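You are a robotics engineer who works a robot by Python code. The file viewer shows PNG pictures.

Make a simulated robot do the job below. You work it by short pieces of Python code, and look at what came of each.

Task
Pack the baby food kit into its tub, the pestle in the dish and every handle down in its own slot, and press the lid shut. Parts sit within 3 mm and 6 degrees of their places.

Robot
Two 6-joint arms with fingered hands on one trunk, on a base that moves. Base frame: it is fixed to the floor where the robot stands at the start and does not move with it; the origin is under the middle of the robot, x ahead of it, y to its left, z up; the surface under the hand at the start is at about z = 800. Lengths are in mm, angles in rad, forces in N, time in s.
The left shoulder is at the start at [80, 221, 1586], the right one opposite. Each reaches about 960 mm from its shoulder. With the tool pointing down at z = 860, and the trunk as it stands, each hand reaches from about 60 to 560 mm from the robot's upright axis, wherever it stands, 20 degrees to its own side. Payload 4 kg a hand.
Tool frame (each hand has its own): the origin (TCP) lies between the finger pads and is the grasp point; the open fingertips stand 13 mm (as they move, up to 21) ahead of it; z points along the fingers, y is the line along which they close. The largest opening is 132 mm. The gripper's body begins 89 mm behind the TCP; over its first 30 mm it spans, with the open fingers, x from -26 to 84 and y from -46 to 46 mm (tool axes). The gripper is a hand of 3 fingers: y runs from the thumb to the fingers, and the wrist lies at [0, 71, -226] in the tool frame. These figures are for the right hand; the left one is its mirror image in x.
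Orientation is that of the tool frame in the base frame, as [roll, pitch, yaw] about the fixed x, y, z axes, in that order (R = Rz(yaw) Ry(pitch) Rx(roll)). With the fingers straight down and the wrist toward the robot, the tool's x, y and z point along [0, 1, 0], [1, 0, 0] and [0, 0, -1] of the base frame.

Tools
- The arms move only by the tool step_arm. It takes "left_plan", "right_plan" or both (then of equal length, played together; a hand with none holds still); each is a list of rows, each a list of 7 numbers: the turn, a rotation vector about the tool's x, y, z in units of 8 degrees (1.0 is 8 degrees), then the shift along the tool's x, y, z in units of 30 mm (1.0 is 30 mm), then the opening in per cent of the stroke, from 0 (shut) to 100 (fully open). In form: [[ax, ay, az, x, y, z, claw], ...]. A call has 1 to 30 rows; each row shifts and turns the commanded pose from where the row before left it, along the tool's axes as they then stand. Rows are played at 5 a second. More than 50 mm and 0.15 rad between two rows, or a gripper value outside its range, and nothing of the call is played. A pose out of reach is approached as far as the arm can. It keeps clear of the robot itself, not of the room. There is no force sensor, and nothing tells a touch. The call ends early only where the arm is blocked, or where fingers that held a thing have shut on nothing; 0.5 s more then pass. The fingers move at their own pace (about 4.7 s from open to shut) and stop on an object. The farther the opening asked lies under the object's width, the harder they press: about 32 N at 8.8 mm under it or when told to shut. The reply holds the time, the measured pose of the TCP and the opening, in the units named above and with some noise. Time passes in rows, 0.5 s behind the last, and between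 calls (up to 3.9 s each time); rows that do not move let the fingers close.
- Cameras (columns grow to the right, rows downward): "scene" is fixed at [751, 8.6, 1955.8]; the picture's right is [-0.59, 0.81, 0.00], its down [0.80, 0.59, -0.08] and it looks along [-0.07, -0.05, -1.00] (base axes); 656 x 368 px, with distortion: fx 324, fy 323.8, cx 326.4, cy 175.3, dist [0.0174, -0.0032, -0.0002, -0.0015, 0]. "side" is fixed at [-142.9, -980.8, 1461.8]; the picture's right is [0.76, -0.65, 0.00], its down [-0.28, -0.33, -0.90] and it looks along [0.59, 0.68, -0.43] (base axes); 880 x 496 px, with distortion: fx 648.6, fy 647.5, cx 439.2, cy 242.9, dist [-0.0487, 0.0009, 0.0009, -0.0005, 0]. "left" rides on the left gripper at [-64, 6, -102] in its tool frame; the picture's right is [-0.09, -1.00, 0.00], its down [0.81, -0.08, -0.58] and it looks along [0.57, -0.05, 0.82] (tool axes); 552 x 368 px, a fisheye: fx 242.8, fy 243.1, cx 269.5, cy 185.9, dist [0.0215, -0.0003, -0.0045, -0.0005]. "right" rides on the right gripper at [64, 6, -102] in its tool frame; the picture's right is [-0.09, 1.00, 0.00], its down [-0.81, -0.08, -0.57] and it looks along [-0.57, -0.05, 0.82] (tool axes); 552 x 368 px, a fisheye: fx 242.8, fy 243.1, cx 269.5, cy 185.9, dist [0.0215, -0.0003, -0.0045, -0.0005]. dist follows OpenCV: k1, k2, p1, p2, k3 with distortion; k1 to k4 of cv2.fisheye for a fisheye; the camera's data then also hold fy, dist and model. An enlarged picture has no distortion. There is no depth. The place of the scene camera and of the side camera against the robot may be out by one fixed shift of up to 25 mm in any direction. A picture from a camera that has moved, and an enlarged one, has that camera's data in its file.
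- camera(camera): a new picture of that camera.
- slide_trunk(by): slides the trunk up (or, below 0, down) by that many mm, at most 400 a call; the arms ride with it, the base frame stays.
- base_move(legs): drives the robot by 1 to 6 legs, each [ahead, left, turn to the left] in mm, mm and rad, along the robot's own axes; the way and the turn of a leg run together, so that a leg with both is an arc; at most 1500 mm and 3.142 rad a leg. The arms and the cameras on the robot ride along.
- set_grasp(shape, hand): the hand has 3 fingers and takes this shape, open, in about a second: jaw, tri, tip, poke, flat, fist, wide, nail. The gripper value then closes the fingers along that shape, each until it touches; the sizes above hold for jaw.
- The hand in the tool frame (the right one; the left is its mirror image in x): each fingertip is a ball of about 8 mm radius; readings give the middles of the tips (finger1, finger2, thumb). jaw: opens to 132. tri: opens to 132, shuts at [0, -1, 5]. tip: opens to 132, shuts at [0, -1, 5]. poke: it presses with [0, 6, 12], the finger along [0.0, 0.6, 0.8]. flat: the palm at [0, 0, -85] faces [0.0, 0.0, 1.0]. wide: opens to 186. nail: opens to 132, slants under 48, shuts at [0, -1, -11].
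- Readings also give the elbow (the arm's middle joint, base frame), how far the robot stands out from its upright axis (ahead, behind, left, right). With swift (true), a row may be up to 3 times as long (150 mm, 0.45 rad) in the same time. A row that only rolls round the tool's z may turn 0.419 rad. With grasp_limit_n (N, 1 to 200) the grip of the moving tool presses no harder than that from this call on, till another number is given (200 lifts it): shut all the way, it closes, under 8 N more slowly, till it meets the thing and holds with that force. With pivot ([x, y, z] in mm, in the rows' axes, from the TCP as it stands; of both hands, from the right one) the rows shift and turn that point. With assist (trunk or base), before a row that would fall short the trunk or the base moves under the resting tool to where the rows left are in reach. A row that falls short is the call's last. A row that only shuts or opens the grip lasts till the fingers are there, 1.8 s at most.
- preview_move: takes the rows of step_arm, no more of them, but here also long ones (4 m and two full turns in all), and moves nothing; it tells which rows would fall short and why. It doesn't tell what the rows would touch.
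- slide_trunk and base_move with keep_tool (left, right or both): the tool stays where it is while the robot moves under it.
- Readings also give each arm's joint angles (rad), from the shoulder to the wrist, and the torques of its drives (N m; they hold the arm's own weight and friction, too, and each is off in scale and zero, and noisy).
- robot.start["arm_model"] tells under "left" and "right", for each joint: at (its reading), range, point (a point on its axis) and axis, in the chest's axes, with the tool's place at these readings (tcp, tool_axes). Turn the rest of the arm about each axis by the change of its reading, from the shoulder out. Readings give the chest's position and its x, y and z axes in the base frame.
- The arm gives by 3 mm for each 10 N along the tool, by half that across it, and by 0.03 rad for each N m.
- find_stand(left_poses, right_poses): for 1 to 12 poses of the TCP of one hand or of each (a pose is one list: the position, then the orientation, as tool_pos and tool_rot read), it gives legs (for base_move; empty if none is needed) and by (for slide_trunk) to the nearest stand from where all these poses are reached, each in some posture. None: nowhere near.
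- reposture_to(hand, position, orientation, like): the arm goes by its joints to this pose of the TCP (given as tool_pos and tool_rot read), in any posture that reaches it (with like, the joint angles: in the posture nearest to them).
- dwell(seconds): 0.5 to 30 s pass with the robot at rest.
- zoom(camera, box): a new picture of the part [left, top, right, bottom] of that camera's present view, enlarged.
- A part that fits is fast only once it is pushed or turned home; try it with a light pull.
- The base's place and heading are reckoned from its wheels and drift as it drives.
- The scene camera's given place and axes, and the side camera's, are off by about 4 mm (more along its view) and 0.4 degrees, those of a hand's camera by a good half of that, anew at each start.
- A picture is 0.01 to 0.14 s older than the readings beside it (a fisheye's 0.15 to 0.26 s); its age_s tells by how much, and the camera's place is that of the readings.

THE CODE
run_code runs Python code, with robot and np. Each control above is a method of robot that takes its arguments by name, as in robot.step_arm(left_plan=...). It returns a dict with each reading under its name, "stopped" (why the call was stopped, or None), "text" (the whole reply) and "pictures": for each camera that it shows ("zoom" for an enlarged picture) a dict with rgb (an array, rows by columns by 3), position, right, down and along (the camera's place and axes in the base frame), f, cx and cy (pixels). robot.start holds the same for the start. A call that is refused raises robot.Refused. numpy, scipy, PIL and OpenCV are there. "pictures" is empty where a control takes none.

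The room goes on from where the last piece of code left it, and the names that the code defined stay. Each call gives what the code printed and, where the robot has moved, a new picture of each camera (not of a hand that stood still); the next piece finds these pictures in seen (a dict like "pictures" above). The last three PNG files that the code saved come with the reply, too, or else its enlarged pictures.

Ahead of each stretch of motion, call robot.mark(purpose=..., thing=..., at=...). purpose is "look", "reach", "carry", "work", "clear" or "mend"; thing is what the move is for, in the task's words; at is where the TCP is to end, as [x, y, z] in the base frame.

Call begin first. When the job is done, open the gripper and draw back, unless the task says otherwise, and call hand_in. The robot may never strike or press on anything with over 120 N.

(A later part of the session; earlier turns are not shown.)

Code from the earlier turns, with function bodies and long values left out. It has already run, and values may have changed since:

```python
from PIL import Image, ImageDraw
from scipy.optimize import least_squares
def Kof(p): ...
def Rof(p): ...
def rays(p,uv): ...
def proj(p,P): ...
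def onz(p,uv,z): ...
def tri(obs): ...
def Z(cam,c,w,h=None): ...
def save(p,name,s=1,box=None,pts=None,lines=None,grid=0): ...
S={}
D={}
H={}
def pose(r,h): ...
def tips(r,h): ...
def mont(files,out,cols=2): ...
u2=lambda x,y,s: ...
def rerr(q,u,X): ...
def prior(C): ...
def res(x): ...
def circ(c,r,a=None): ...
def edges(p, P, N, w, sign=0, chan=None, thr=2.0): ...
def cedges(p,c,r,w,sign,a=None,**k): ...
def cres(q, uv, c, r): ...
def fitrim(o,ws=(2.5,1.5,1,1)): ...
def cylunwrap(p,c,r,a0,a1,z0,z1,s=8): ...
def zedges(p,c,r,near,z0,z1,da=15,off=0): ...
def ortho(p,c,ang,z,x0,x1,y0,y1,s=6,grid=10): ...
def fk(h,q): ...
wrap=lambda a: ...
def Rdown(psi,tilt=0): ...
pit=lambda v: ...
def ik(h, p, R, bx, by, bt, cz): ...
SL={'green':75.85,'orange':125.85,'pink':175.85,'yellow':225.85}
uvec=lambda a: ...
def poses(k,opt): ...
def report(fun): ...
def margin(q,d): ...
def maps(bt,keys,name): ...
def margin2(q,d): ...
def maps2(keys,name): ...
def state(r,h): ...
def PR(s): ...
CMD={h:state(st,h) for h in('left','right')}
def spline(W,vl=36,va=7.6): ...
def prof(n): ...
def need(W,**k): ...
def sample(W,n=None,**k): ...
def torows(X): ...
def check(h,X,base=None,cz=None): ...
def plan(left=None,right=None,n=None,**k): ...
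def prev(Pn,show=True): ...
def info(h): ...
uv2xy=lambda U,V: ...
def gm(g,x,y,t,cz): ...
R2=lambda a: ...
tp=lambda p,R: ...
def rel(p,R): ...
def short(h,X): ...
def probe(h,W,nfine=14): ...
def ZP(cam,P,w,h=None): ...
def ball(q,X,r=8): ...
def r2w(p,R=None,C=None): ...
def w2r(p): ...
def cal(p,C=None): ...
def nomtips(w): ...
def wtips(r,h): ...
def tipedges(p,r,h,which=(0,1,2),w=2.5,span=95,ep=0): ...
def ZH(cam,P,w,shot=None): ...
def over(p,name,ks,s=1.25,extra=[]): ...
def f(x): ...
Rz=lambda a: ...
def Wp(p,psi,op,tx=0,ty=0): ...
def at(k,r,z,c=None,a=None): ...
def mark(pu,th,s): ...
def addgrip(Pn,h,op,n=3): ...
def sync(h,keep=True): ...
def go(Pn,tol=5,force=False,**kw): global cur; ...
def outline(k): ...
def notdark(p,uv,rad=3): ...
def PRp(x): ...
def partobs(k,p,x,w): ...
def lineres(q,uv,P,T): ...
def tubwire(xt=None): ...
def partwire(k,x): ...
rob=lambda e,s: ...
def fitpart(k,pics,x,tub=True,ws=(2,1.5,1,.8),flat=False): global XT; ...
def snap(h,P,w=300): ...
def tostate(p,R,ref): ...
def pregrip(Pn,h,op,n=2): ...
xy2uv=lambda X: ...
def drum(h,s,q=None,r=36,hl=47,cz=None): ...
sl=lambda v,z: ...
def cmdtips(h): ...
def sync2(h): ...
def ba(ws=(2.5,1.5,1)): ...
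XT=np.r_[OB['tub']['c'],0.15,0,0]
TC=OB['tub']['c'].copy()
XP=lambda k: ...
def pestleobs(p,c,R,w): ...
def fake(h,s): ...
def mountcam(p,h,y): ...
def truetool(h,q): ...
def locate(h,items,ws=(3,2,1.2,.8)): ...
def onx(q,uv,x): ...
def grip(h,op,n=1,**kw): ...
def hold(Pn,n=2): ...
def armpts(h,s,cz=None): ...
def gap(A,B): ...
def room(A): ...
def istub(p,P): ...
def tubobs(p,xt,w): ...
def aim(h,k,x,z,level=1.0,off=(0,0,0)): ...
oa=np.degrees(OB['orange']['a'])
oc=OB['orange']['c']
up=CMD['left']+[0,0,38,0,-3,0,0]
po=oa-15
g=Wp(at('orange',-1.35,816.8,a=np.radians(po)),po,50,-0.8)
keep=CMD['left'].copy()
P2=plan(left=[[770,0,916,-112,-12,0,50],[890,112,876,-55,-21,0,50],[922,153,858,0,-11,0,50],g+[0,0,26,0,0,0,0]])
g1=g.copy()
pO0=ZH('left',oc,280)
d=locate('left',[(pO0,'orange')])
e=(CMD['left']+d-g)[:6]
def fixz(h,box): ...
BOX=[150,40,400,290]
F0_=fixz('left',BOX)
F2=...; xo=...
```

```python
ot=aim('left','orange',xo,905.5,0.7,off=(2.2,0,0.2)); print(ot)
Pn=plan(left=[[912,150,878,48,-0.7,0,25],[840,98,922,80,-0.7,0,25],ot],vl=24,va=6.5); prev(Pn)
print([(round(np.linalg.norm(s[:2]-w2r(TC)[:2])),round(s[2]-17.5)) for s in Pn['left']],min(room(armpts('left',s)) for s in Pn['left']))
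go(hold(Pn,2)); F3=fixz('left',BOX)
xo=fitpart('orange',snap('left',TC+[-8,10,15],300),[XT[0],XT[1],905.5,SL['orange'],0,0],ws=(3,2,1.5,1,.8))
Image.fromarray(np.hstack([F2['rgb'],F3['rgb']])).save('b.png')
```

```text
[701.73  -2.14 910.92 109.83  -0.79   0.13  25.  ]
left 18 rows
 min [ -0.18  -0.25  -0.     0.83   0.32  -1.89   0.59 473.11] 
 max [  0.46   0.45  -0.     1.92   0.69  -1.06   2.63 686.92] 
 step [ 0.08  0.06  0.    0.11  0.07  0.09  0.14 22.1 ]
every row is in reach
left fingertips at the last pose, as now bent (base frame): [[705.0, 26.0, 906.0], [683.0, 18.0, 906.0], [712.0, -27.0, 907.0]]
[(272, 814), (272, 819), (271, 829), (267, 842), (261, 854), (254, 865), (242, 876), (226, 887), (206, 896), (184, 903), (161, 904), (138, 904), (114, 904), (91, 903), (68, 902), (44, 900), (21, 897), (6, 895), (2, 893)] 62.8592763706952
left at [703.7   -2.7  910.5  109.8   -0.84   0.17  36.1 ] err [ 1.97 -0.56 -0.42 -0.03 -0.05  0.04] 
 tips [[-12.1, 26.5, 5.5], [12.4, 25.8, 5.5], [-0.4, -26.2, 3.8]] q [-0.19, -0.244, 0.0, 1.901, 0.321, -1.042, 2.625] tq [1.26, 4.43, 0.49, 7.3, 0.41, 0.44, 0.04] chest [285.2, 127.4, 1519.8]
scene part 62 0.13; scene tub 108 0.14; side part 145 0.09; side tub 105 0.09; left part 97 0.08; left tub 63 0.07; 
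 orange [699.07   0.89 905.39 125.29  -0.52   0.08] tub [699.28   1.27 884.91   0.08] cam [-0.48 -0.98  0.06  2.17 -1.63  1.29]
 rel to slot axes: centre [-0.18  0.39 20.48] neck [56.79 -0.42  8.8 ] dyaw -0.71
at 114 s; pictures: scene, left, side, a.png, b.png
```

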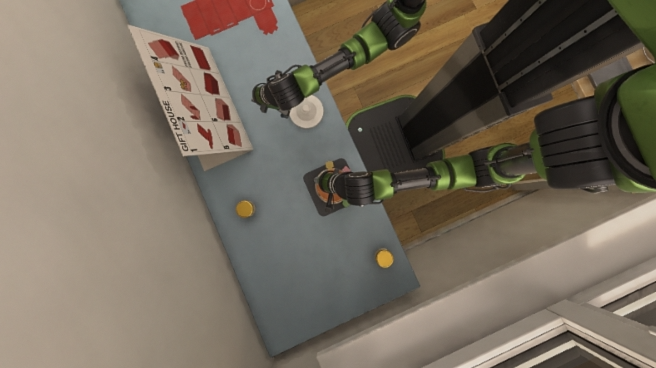

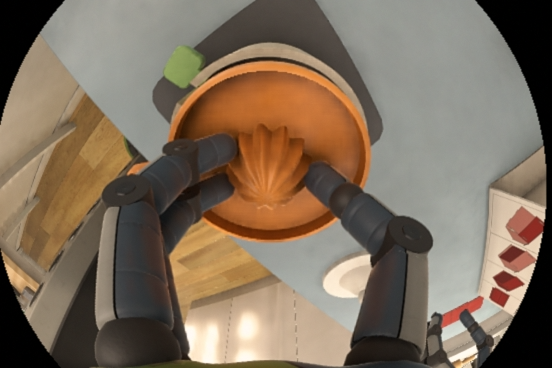

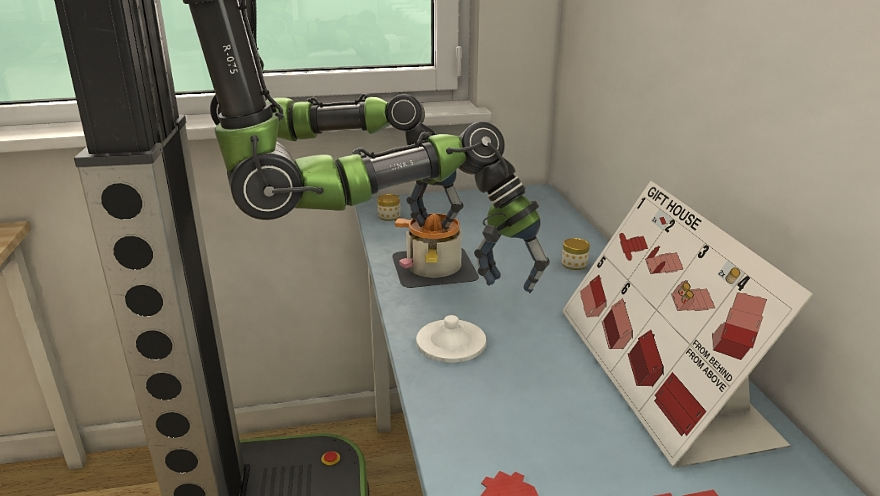

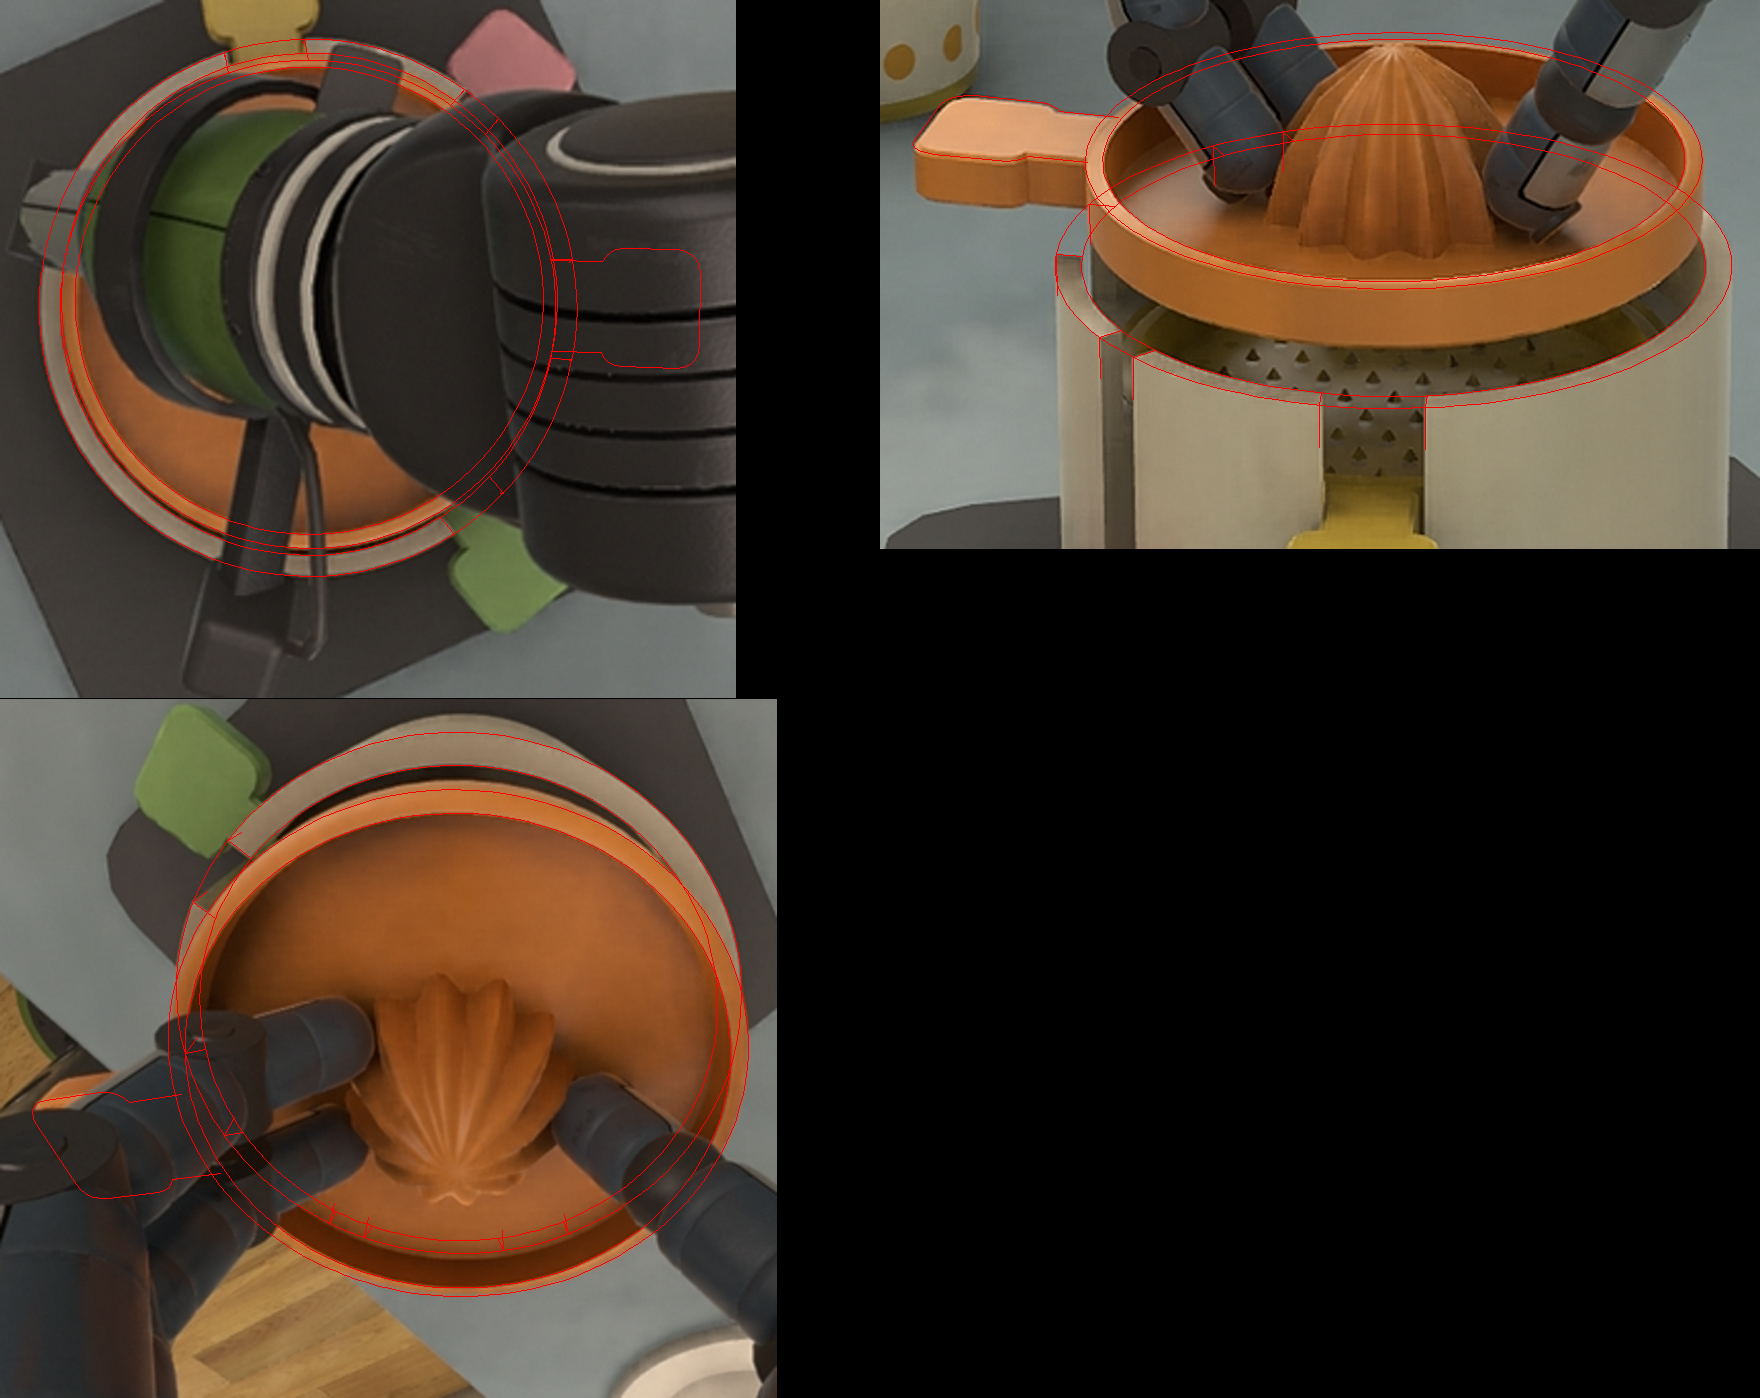

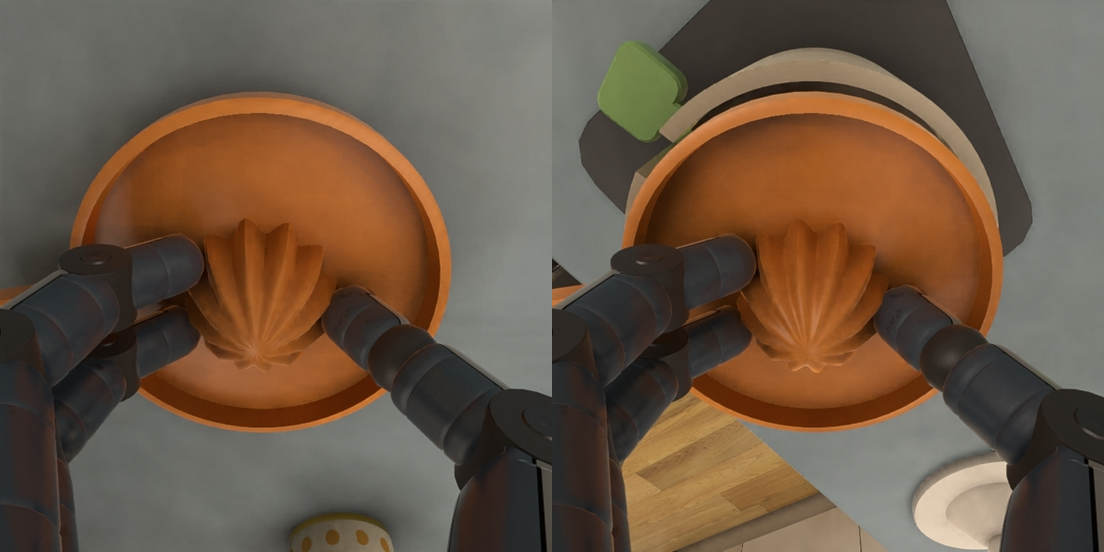

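```python
xo[3]=125.55
t=aim('left','orange',xo,XT[2]+14,0.5); print(t-CMD['left'])
go(hold(plan(left=[t],vl=5),1))
xo=fitpart('orange',snap('left',TC+[-8,10,12],300),[XT[0],XT[1],XT[2]+14,SL['orange'],0,0])
```

```text
[ 0.25  0.38 -6.48  0.45  0.03  0.26  0.  ]
left at [703.1   -1.8  904.1  110.43  -0.89   0.23  36.1 ] err [ 1.12 -0.05 -0.34  0.15 -0.14 -0.16] 
 tips [[-12.1, 26.5, 5.5], [12.4, 25.8, 5.5], [-0.4, -26.2, 3.8]] q [-0.188, -0.244, 0.0, 1.881, 0.321, -1.023, 2.627] tq [1.7, 4.0, 0.85, 6.89, 0.4, 0.55, 0.02] chest [285.3, 127.3, 1519.8]
scene part 68 0.14; scene tub 126 0.16; side part 165 0.19; side tub 112 0.07; left part 99 0.11; left tub 59 0.06; 
 orange [699.67   1.51 898.79 125.62  -0.08  -0.15] tub [699.31   1.27 884.89  -0.02] cam [-1.23  0.02 -0.34 -0.49 -3.55  1.05]
 rel to slot axes: centre [-0.02 -0.44 13.9 ] neck [57.01 -0.74  2.45] dyaw -0.28
at 114 s; pictures: scene, left, side, a.png
```

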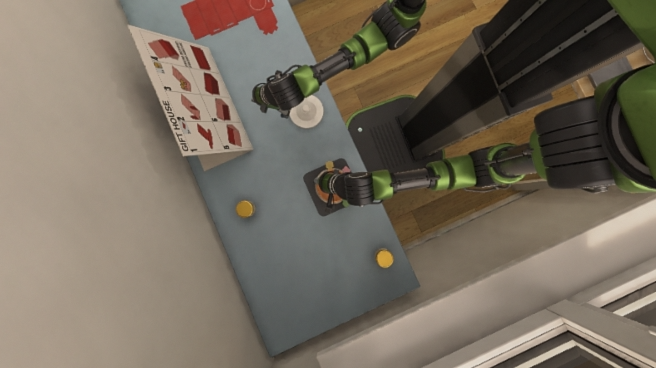

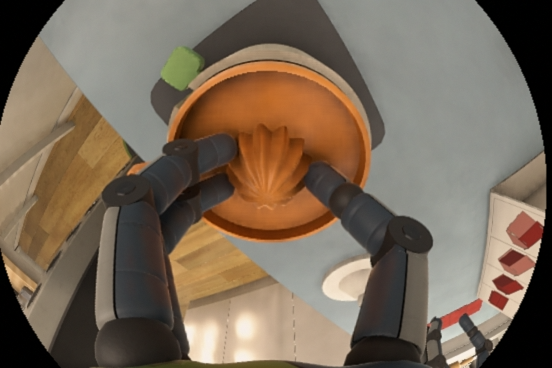

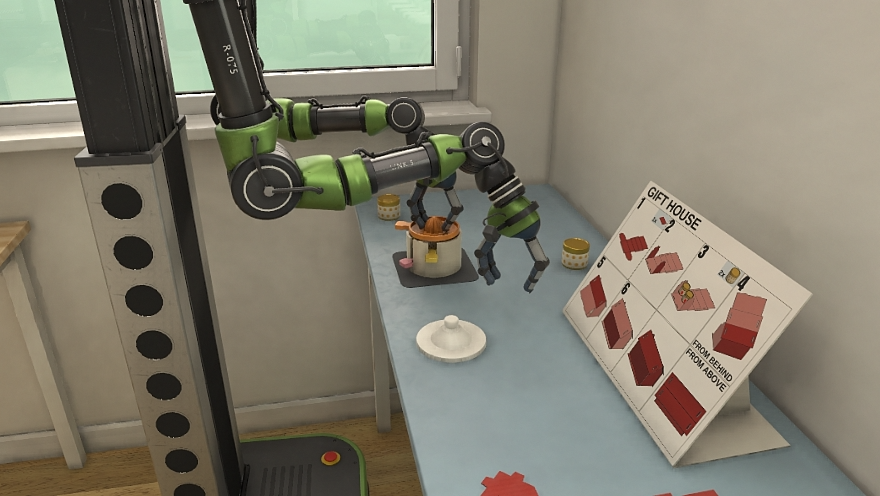

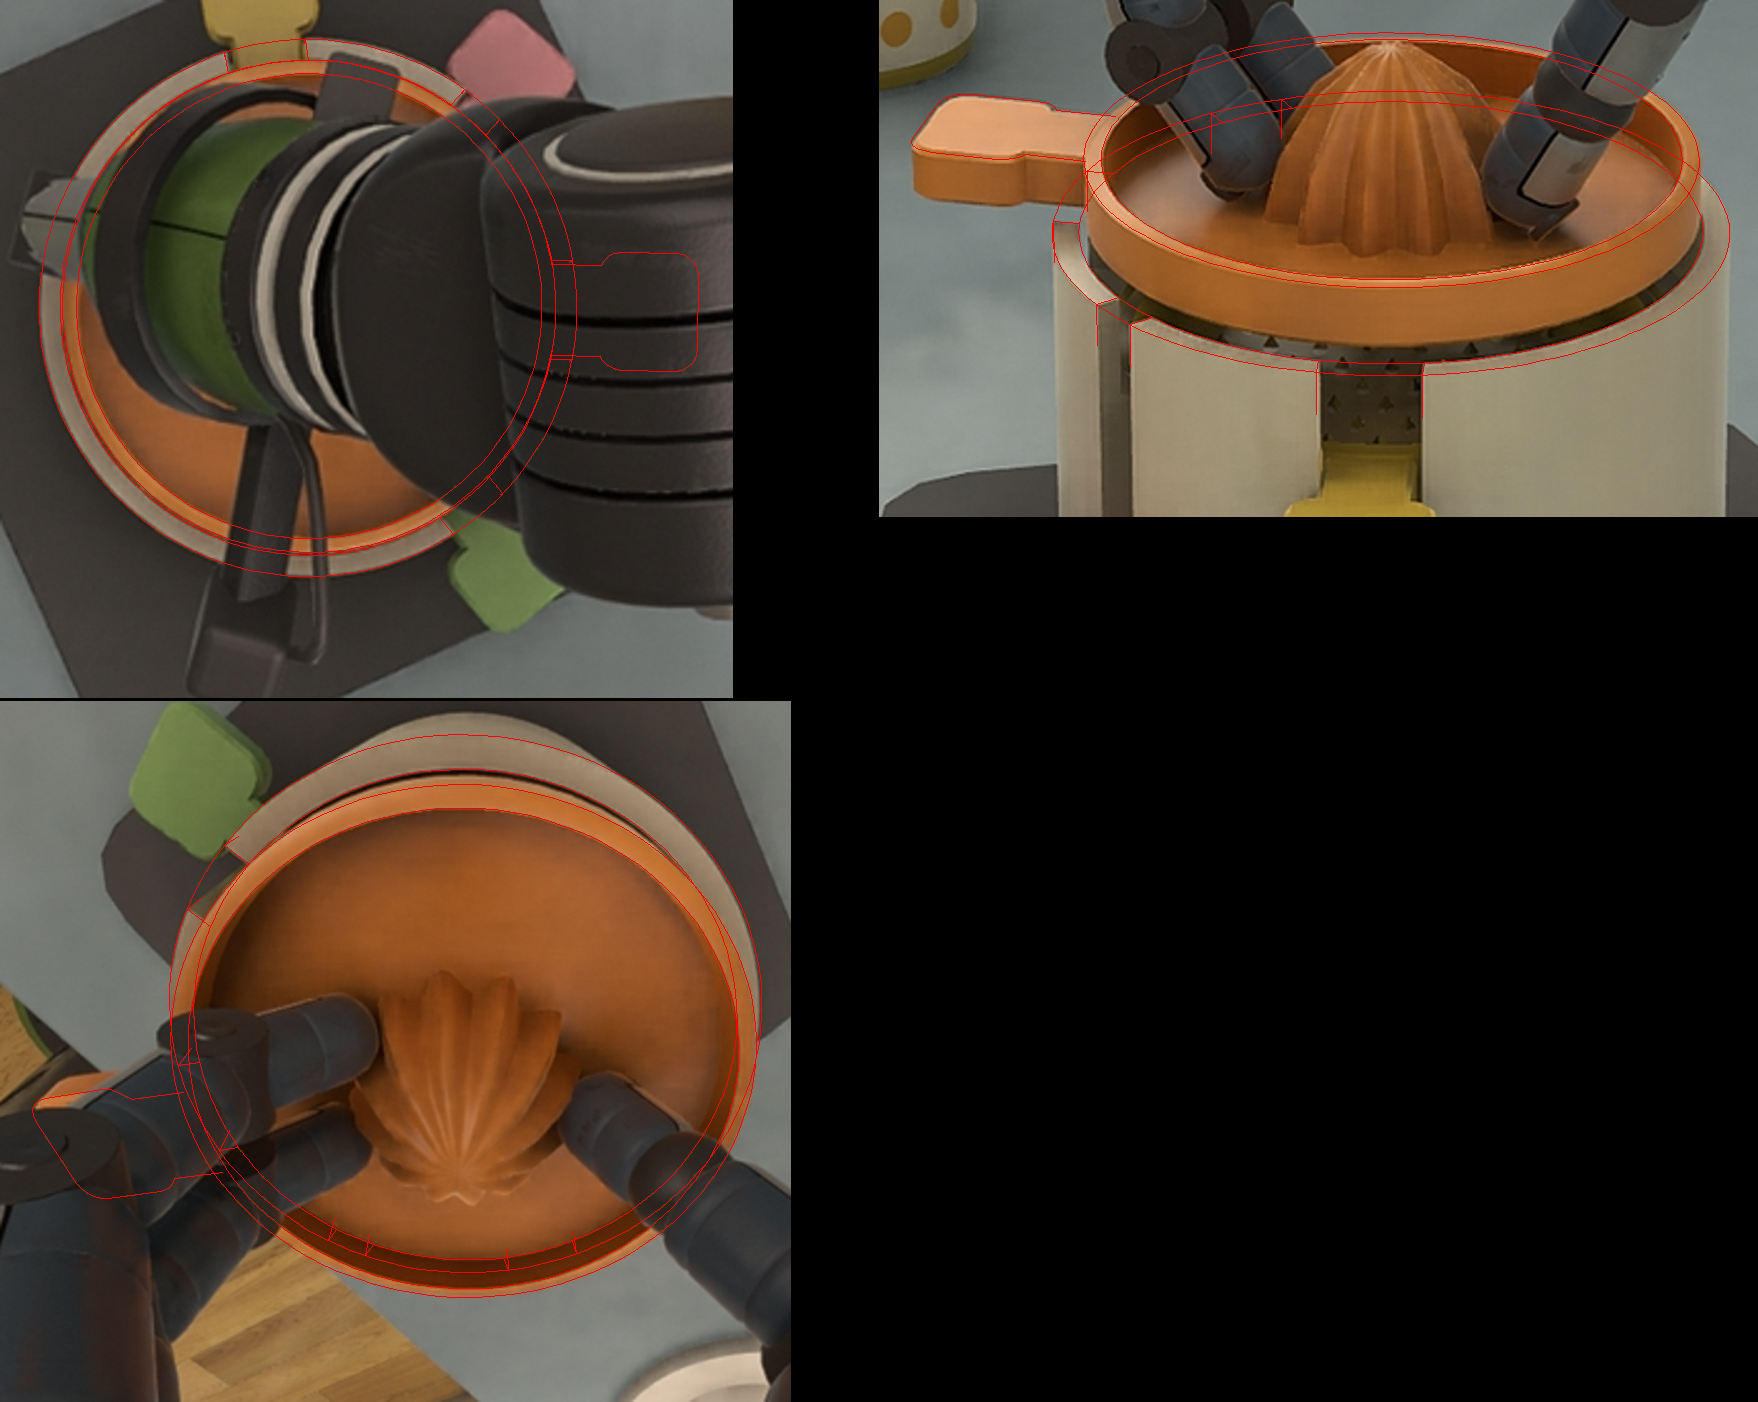

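```python
t=aim('left','orange',xo,xo[2]-0.6,0.0); t=CMD['left']+(t-CMD['left'])*0.75; z1=xo[2]-5.5
go(hold(plan(left=[t,t-[0,0,5.05,0,0,0,0]],vl=2.5),1))
xo=fitpart('orange',snap('left',TC+[-8,10,8],300),[XT[0],XT[1],z1,SL['orange'],0,0])
if abs(xo[2]-z1)<1.2 and np.abs(xo[4:]).max()<1.0:
    go(hold(plan(left=[CMD['left']-[0,0,xo[2]-877.6,0,0,0,0]],vl=5),1))
    xo=fitpart('orange',snap('left',TC+[-8,10,-3],320),[XT[0],XT[1],877.8,SL['orange'],0,0])
```

```text
left at [703.    -2.7  898.4  110.43  -0.89   0.34  36.1 ] err [ 1.29 -0.76 -0.54 -0.06 -0.14 -0.04] 
 tips [[-12.1, 26.5, 5.5], [12.4, 25.8, 5.5], [-0.4, -26.2, 3.8]] q [-0.192, -0.243, 0.0, 1.864, 0.321, -1.009, 2.625] tq [0.92, 4.86, 1.08, 7.09, 0.2, 0.53, 0.09] chest [285.3, 127.3, 1519.8]
scene part 67 0.15; scene tub 132 0.13; side part 157 0.19; side tub 128 0.09; left part 104 0.13; left tub 79 0.11; 
 orange [699.03   1.28 893.14 125.62  -0.    -0.22] tub [699.2    1.18 884.95   0.02] cam [-0.81 -0.02 -0.13  0.03 -2.76  0.45]
 rel to slot axes: centre [0.18 0.08 8.19] neck [57.23 -0.24 -3.19] dyaw -0.32
left at [702.9   -1.9  884.   110.43  -0.89   0.34  36.1 ] err [ 1.19  0.04  0.61 -0.06 -0.14 -0.04] 
 tips [[-12.1, 26.5, 5.5], [12.4, 25.8, 5.5], [-0.4, -26.2, 3.8]] q [-0.19, -0.241, 0.0, 1.819, 0.333, -0.967, 2.606] tq [1.68, 4.55, 1.18, 6.73, 0.43, 0.51, -0.06] chest [285.2, 127.3, 1519.8]
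scene part 64 0.27; scene tub 138 0.13; side part 117 0.16; side tub 207 0.07; left part 138 0.19; left tub 177 0.06; 
 orange [698.97   1.19 878.11 125.56  -0.14  -0.4 ] tub [699.19   1.21 884.95   0.01] cam [-0.09 -1.   -0.33 -0.22 -1.05 -1.38]
 rel to slot axes: centre [ 0.11  0.19 -6.84] neck [ 57.19  -0.21 -18.05] dyaw -0.38
at 117 s; pictures: scene, left, side, a.png
```

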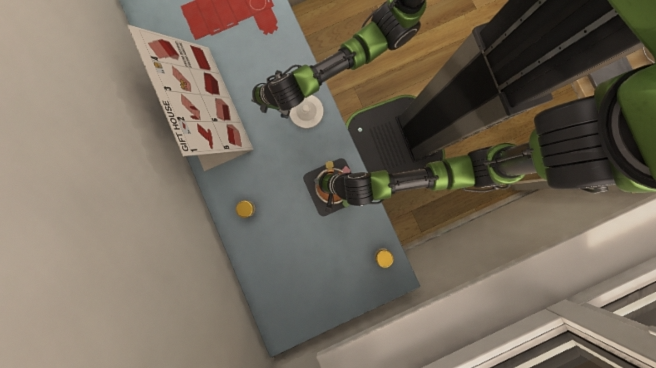

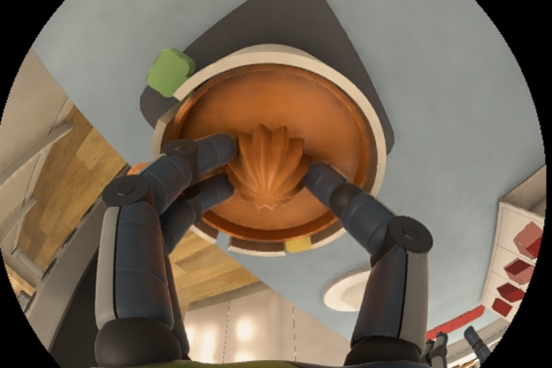

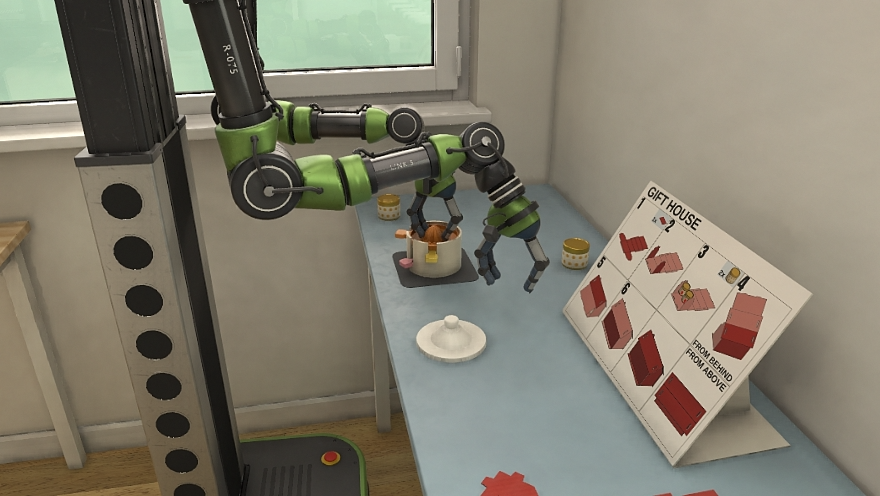

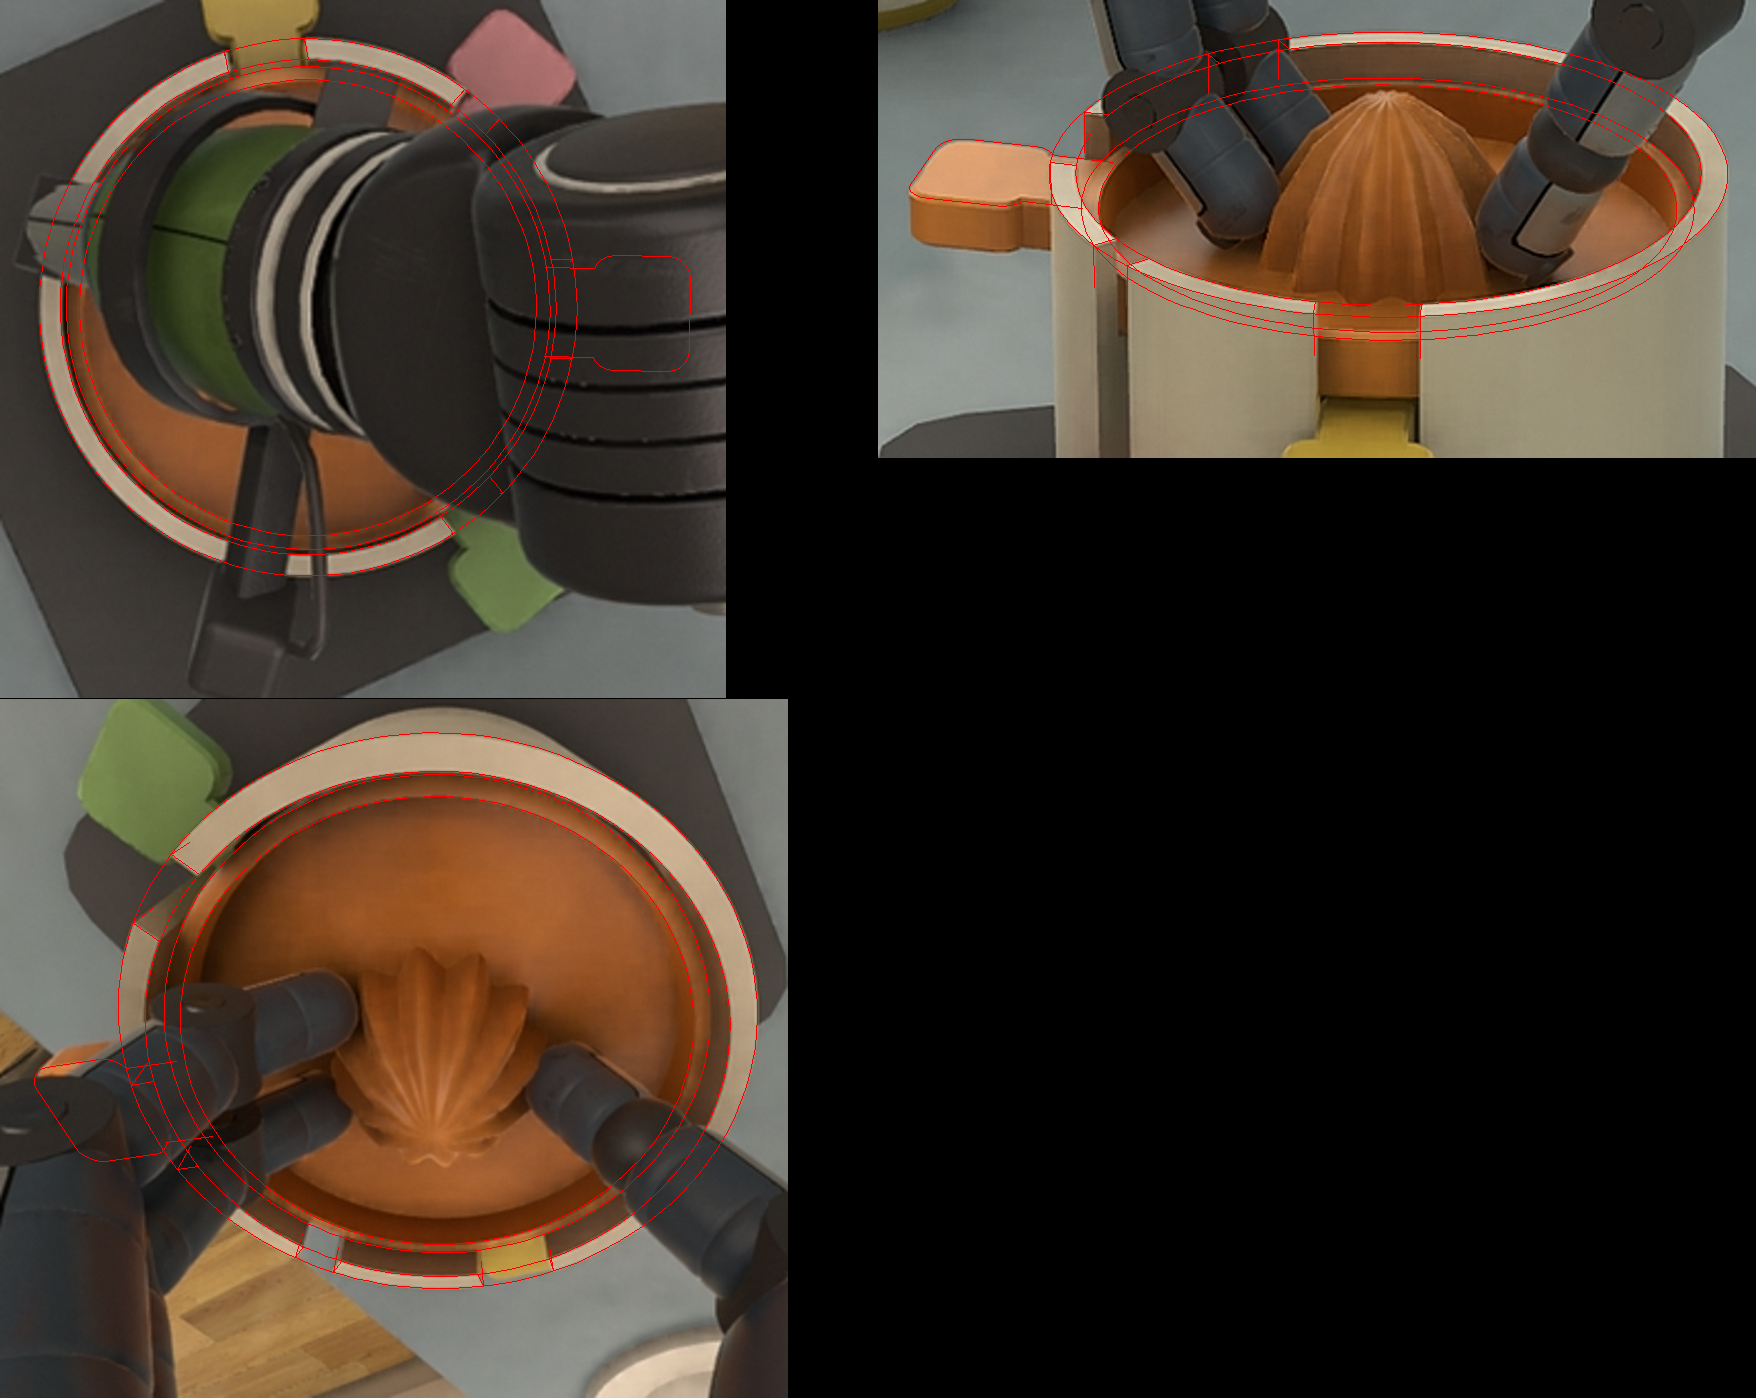

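```python
import inspect
Lc=np.array([531.3,-242.6,825])
LP=snap('right',Lc,220)
for p,n in zip(LP,'abc'): save(p,n+'.png',1.3,grid=50); print(p['rgb'].shape)
```

```text
(373, 656, 3)
(497, 880, 3)
(552, 552, 3)
at 117 s; pictures: a.png, b.png, c.png
```

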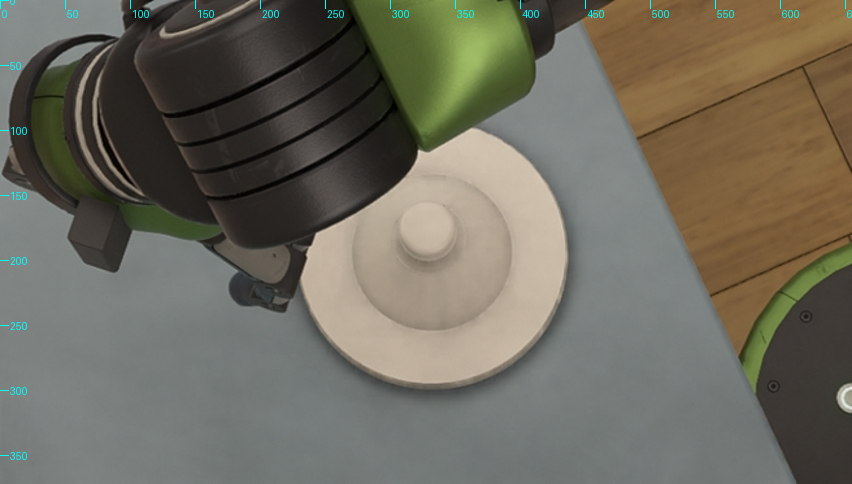

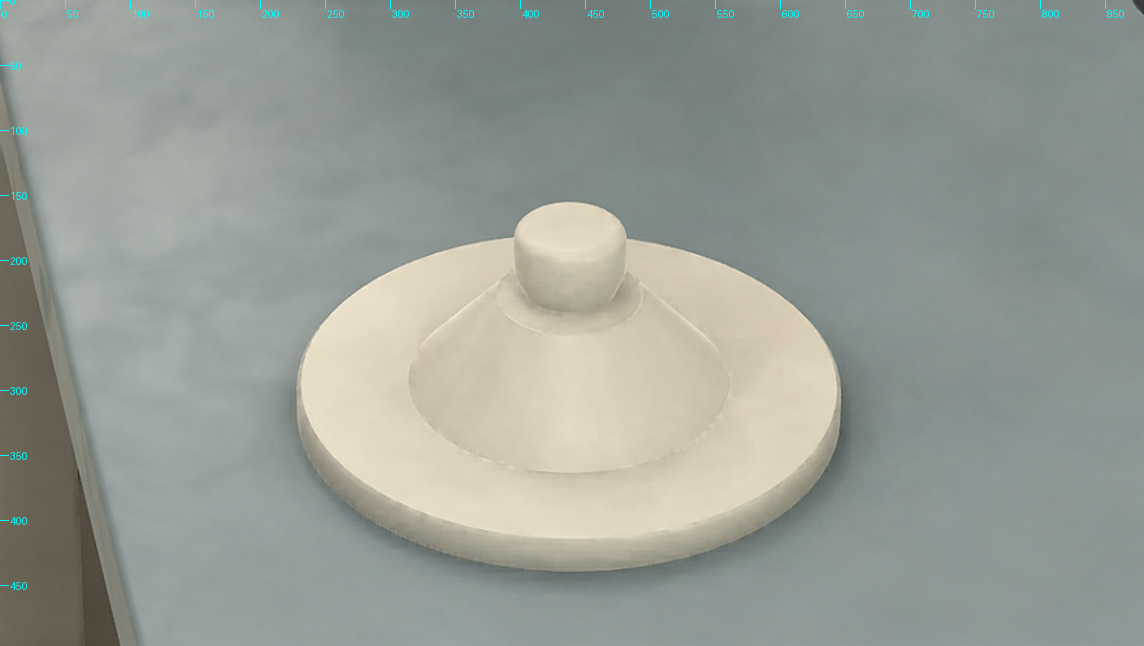

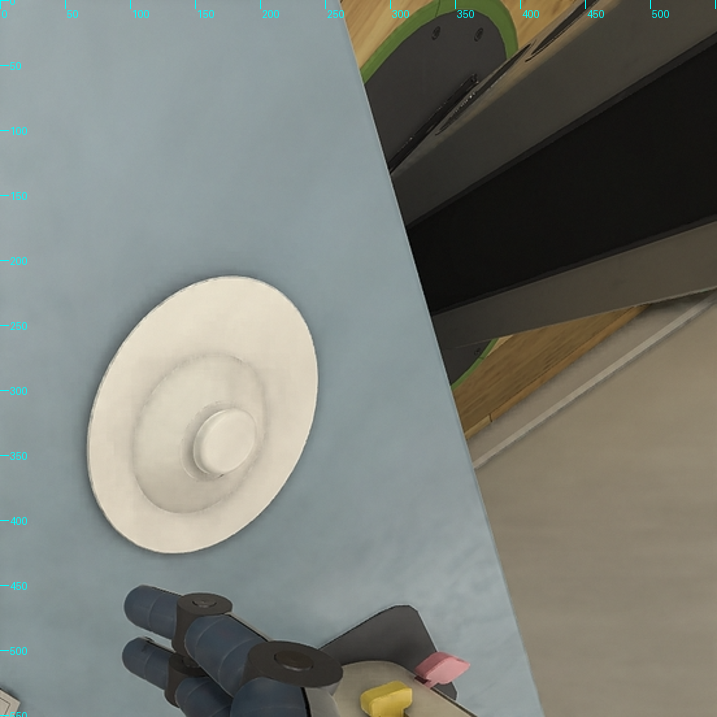

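```python
sc,sd,hr=LP
qs=cal(sd)
# rings: flange top, cone base, cone top, skirt bottom
x=np.array([531.3,-242.6,810,61.5,810,37,831,16.7,62.8])
def rings(x): return [(np.r_[x[:2],x[2]],x[3]),(np.r_[x[:2],x[4]],x[5]),(np.r_[x[:2],x[6]],x[7]),(np.r_[x[:2],800],x[8])]
man=[np.array([[231.5,296],[643.5,292],[437,414],[300,207],[570,205]]),np.array([[314,294],[562,294],[438,363]]),np.array([[382,228],[494.5,228],[438,257]]),np.array([[437,439],[228,315],[647,315]])]
def f(x): return np.concatenate([cres(qs,m,c,r) for m,(c,r) in zip(man,rings(x))]+[(x[:2]-[531.3,-242.6])/.7])
x=least_squares(f,x).x; print(x,f(x))
for w in (1.5,1,.7):
    E=[[cedges(p,c,r,w,0) for c,r in rings(x)[:2]] for p in (sd,D['lid'] if isinstance(D['lid'],dict) else sc,hr)]
    PP=(sd,D['lid'],hr)
    def g(x): return np.concatenate([f(x)*2]+[rob(cres(cal(p),e,c,r),.3)*.5 for p,Ee in zip(PP,E) for e,(c,r) in zip(Ee,rings(x))])
    x=least_squares(g,x).x; print(x,[[ (len(e),round(float(np.median(np.abs(cres(cal(p),e,c,r)))),2)) for e,(c,r) in zip(Ee,rings(x))] for p,Ee in zip(PP,E)])
LX=x.copy()
ex=[circ(c,r) for c,r in rings(x)]+[circ(np.r_[x[:2],z],r) for z,r in((832,9),(838,12),(848,13),(852,10))]
over(sd,'a.png',[],1.5,ex); over(hr,'b.png',[],1.5,ex); over(sc,'c.png',[],1.5,ex)
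```

```text
[ 531.56 -242.61  809.21   62.77  808.97   37.68  832.4    16.98   63.72] [-0.16 -0.25  0.31 -0.16  0.51 -0.1   0.09  0.01  0.07 -0.06 -0.01 -0.56  0.09  0.25  0.37 -0.02]
[ 530.64 -243.34  809.53   62.61  809.49   37.36  833.19   16.97   63.56] [[(112, 0.09), (97, 0.08)], [(113, 0.08), (94, 0.08)], [(107, 0.23), (111, 0.39)]]
[ 530.52 -243.5   809.69   62.63  809.66   37.39  833.32   16.97   63.53] [[(110, 0.11), (94, 0.08)], [(113, 0.11), (90, 0.07)], [(121, 0.21), (98, 0.22)]]
[ 530.46 -243.56  809.74   62.62  809.73   37.4   833.37   16.97   63.52] [[(112, 0.12), (93, 0.07)], [(113, 0.1), (90, 0.06)], [(121, 0.2), (100, 0.24)]]
at 117 s; pictures: a.png, b.png, c.png
```

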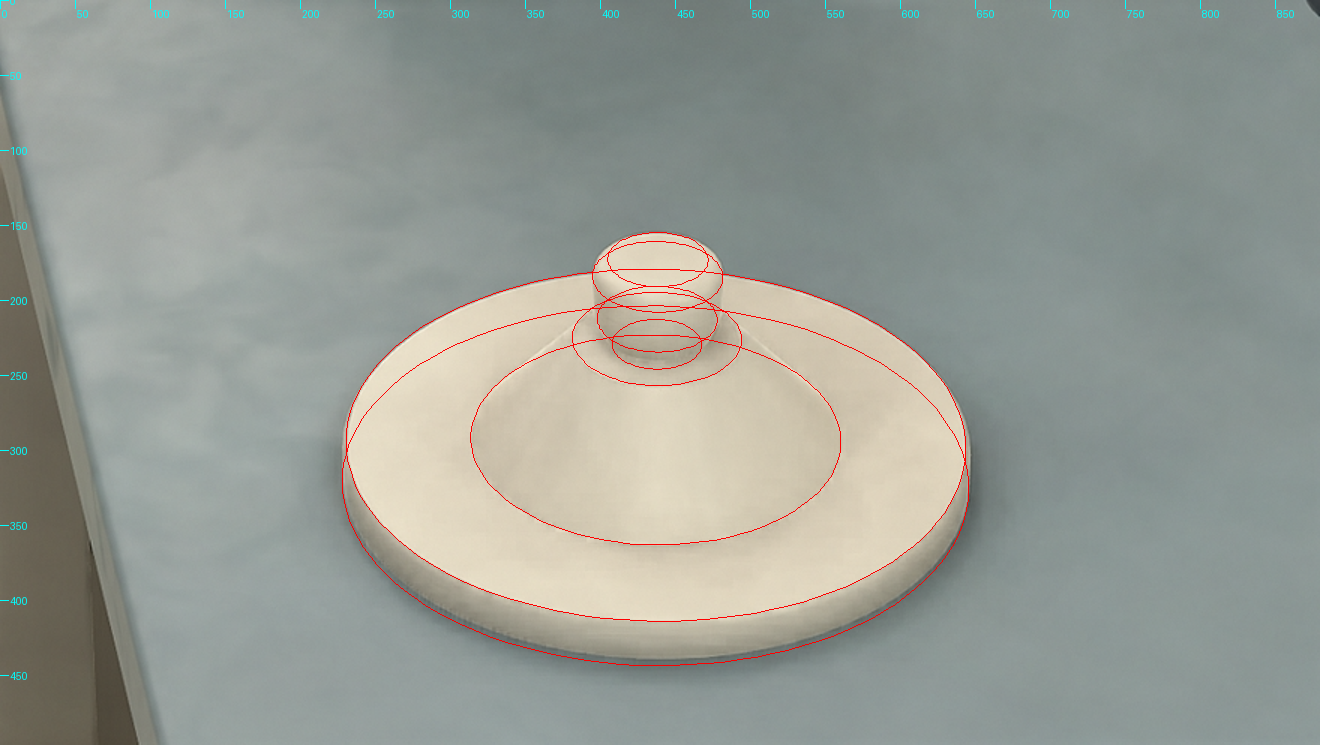

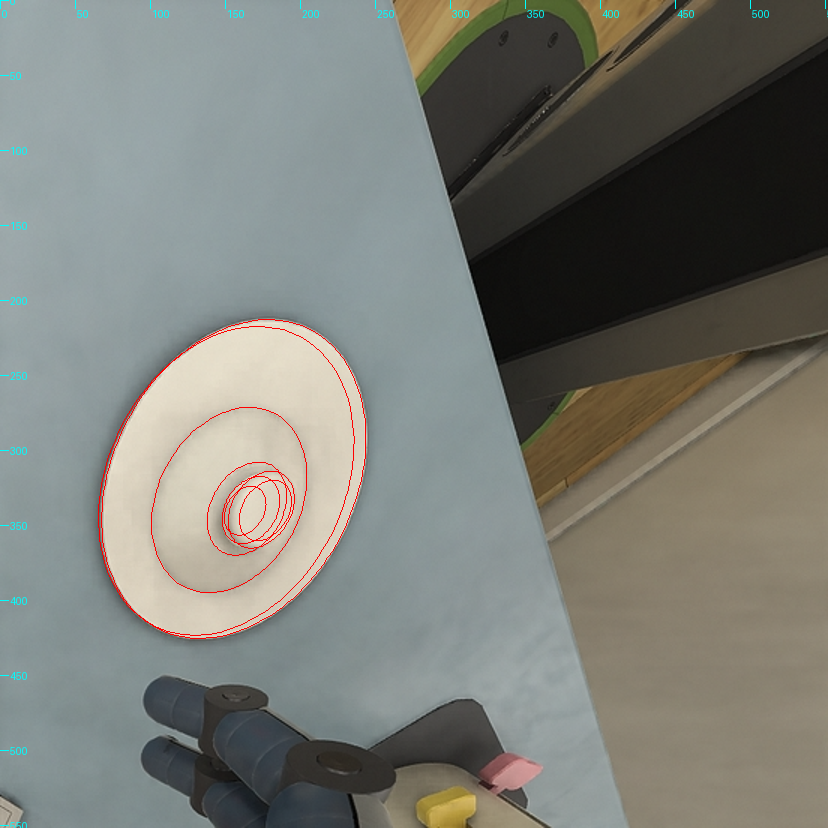

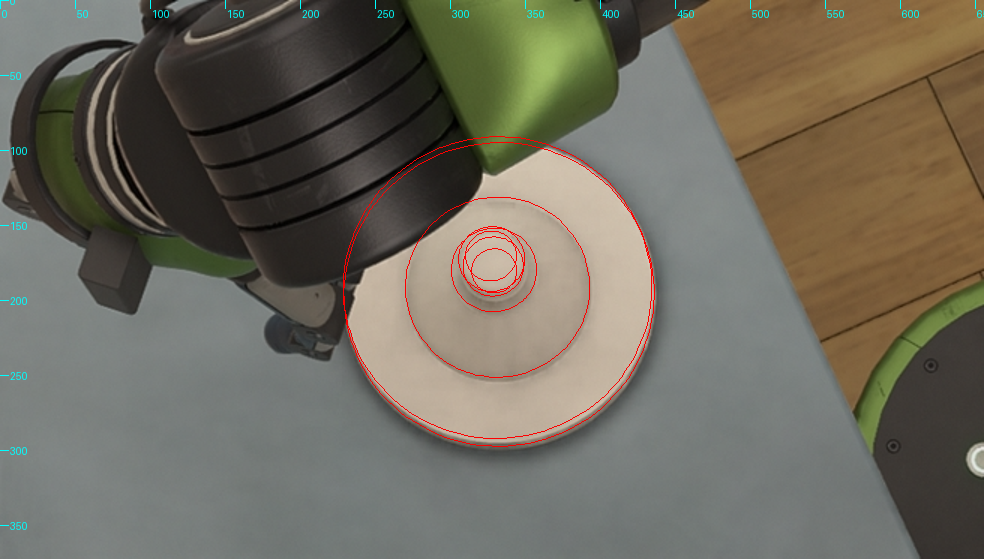

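```python
print(D['lid']['cam'],S['lid1']['cam'],H['lid']['cam'])
x=LX.copy()
for w in (1.2,.7):
    PP=(sd,S['lid1'],sc)
    E=[[cedges(p,c,r,w,0) for c,r in rings(x)[:2]] for p in PP]
    def g(x): return np.concatenate([f(x)*2]+[rob(cres(cal(p),e,c,r),.3)*.5 for p,Ee in zip(PP,E) for e,(c,r) in zip(Ee,rings(x))])
    x=least_squares(g,x).x; print(x,[[ (len(e),round(float(np.median(np.abs(cres(cal(p),e,c,r)))),2)) for e,(c,r) in zip(Ee,rings(x))] for p,Ee in zip(PP,E)])
LX=x.copy()
for psi in (70,90,100,110,120):
    print(psi,check('right',[Wp([531,-243,848],psi,40),Wp([699,1,960],psi,40),Wp([699,1,920],psi,40)]))
for psi in (110,130,150):
  Rr=armpts('right',Wp([699,1,930],psi,22)); print('right psi',psi,Rr[2])
  for c in ([850,120,970,150],[880,150,970,150],[900,180,980,155],[920,140,970,150],[860,200,1000,160]):
    A=armpts('left',Wp(c[:3],c[3],48)); print(c,round(gap(A,Rr)),round(room(A)),A[2])
save(robot.camera(camera='scene')['pictures']['scene'],'a.png',2); save(robot.camera(camera='side')['pictures']['side'],'b.png',1.5)
save(ZP('side',np.array([699,1,860.]),147),'c.png',1.4)
```

```text
side scene right
[ 531.31 -242.73  808.96   62.83  808.99   37.53  832.58   16.98   63.69] [[(111, 0.21), (94, 0.07)], [(80, 0.12), (76, 0.2)], [(67, 0.18), (67, 0.13)]]
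[ 531.5  -242.49  808.83   62.87  808.76   37.59  832.39   16.99   63.73] [[(111, 0.23), (92, 0.1)], [(121, 0.12), (107, 0.1)], [(101, 0.15), (109, 0.07)]]
70 [[ -0.37  -0.11  -0.     1.6   -0.69  -1.61  -1.41 554.53]
 [ -0.92   0.41   0.     1.27  -0.61  -2.08  -1.08 621.83]
 [ -0.92   0.41   0.     1.15  -0.57  -1.98  -1.   643.84]]
90 [[ -0.37  -0.17  -0.     1.66  -0.7   -1.38  -1.68 539.97]
 [ -0.94   0.34   0.     1.37  -0.69  -1.91  -1.38 603.91]
 [ -0.94   0.35   0.     1.25  -0.67  -1.82  -1.31 626.54]]
100 [[ -0.36  -0.2   -0.     1.69  -0.67  -1.26  -1.83 533.24]
 [ -0.95   0.31   0.     1.42  -0.71  -1.82  -1.53 594.01]
 [ -0.95   0.31   0.     1.3   -0.69  -1.73  -1.45 617.01]]
110 [[ -0.34  -0.23  -0.     1.71  -0.63  -1.14  -1.99 527.19]
 [ -0.95   0.27   0.     1.47  -0.71  -1.72  -1.67 583.85]
 [ -0.95   0.27   0.     1.35  -0.7   -1.63  -1.59 607.23]]
120 [[ -0.31  -0.26  -0.     1.74  -0.56  -1.02  -2.18 522.02]
 [ -0.95   0.24   0.     1.51  -0.69  -1.62  -1.81 573.73]
 [ -0.95   0.24   0.     1.4   -0.69  -1.53  -1.74 597.51]]
right psi 110 [ -0.95   0.27   0.     1.38  -0.7   -1.65  -1.61 601.22]
[850, 120, 970, 150] 24 152 [  0.26  -0.1   -0.     1.95   0.14  -1.17   2.93 465.42]
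[880, 150, 970, 150] 56 113 [  0.36  -0.05  -0.     1.89   0.21  -1.18   2.82 480.99]
[900, 180, 980, 155] 72 86 [  0.44  -0.01  -0.     1.88   0.2   -1.21   2.84 484.05]
[920, 140, 970, 150] 50 104 [  0.36   0.06   0.     1.77   0.21  -1.17   2.82 512.63]
[860, 200, 1000, 160] 80 99 [  0.46  -0.11  -0.     2.05   0.16  -1.26   2.91 437.69]
right psi 130 [ -0.94   0.2    0.     1.48  -0.66  -1.45  -1.9  581.94]
[850, 120, 970, 150] 44 152 [  0.26  -0.1   -0.     1.95   0.14  -1.17   2.93 465.42]
[880, 150, 970, 150] 73 113 [  0.36  -0.05  -0.     1.89   0.21  -1.18   2.82 480.99]
[900, 180, 980, 155] 82 86 [  0.44  -0.01  -0.     1.88   0.2   -1.21   2.84 484.05]
[920, 140, 970, 150] 63 104 [  0.36   0.06   0.     1.77   0.21  -1.17   2.82 512.63]
[860, 200, 1000, 160] 96 99 [  0.46  -0.11  -0.     2.05   0.16  -1.26   2.91 437.69]
right psi 150 [ -0.91   0.15   0.     1.55  -0.54  -1.25  -2.23 565.35]
[850, 120, 970, 150] 68 152 [  0.26  -0.1   -0.     1.95   0.14  -1.17   2.93 465.42]
[880, 150, 970, 150] 91 113 [  0.36  -0.05  -0.     1.89   0.21  -1.18   2.82 480.99]
[900, 180, 980, 155] 101 86 [  0.44  -0.01  -0.     1.88   0.2   -1.21   2.84 484.05]
[920, 140, 970, 150] 84 104 [  0.36   0.06   0.     1.77   0.21  -1.17   2.82 512.63]
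[860, 200, 1000, 160] 111 99 [  0.46  -0.11  -0.     2.05   0.16  -1.26   2.91 437.69]
at 117 s; pictures: a.png, b.png, c.png
```

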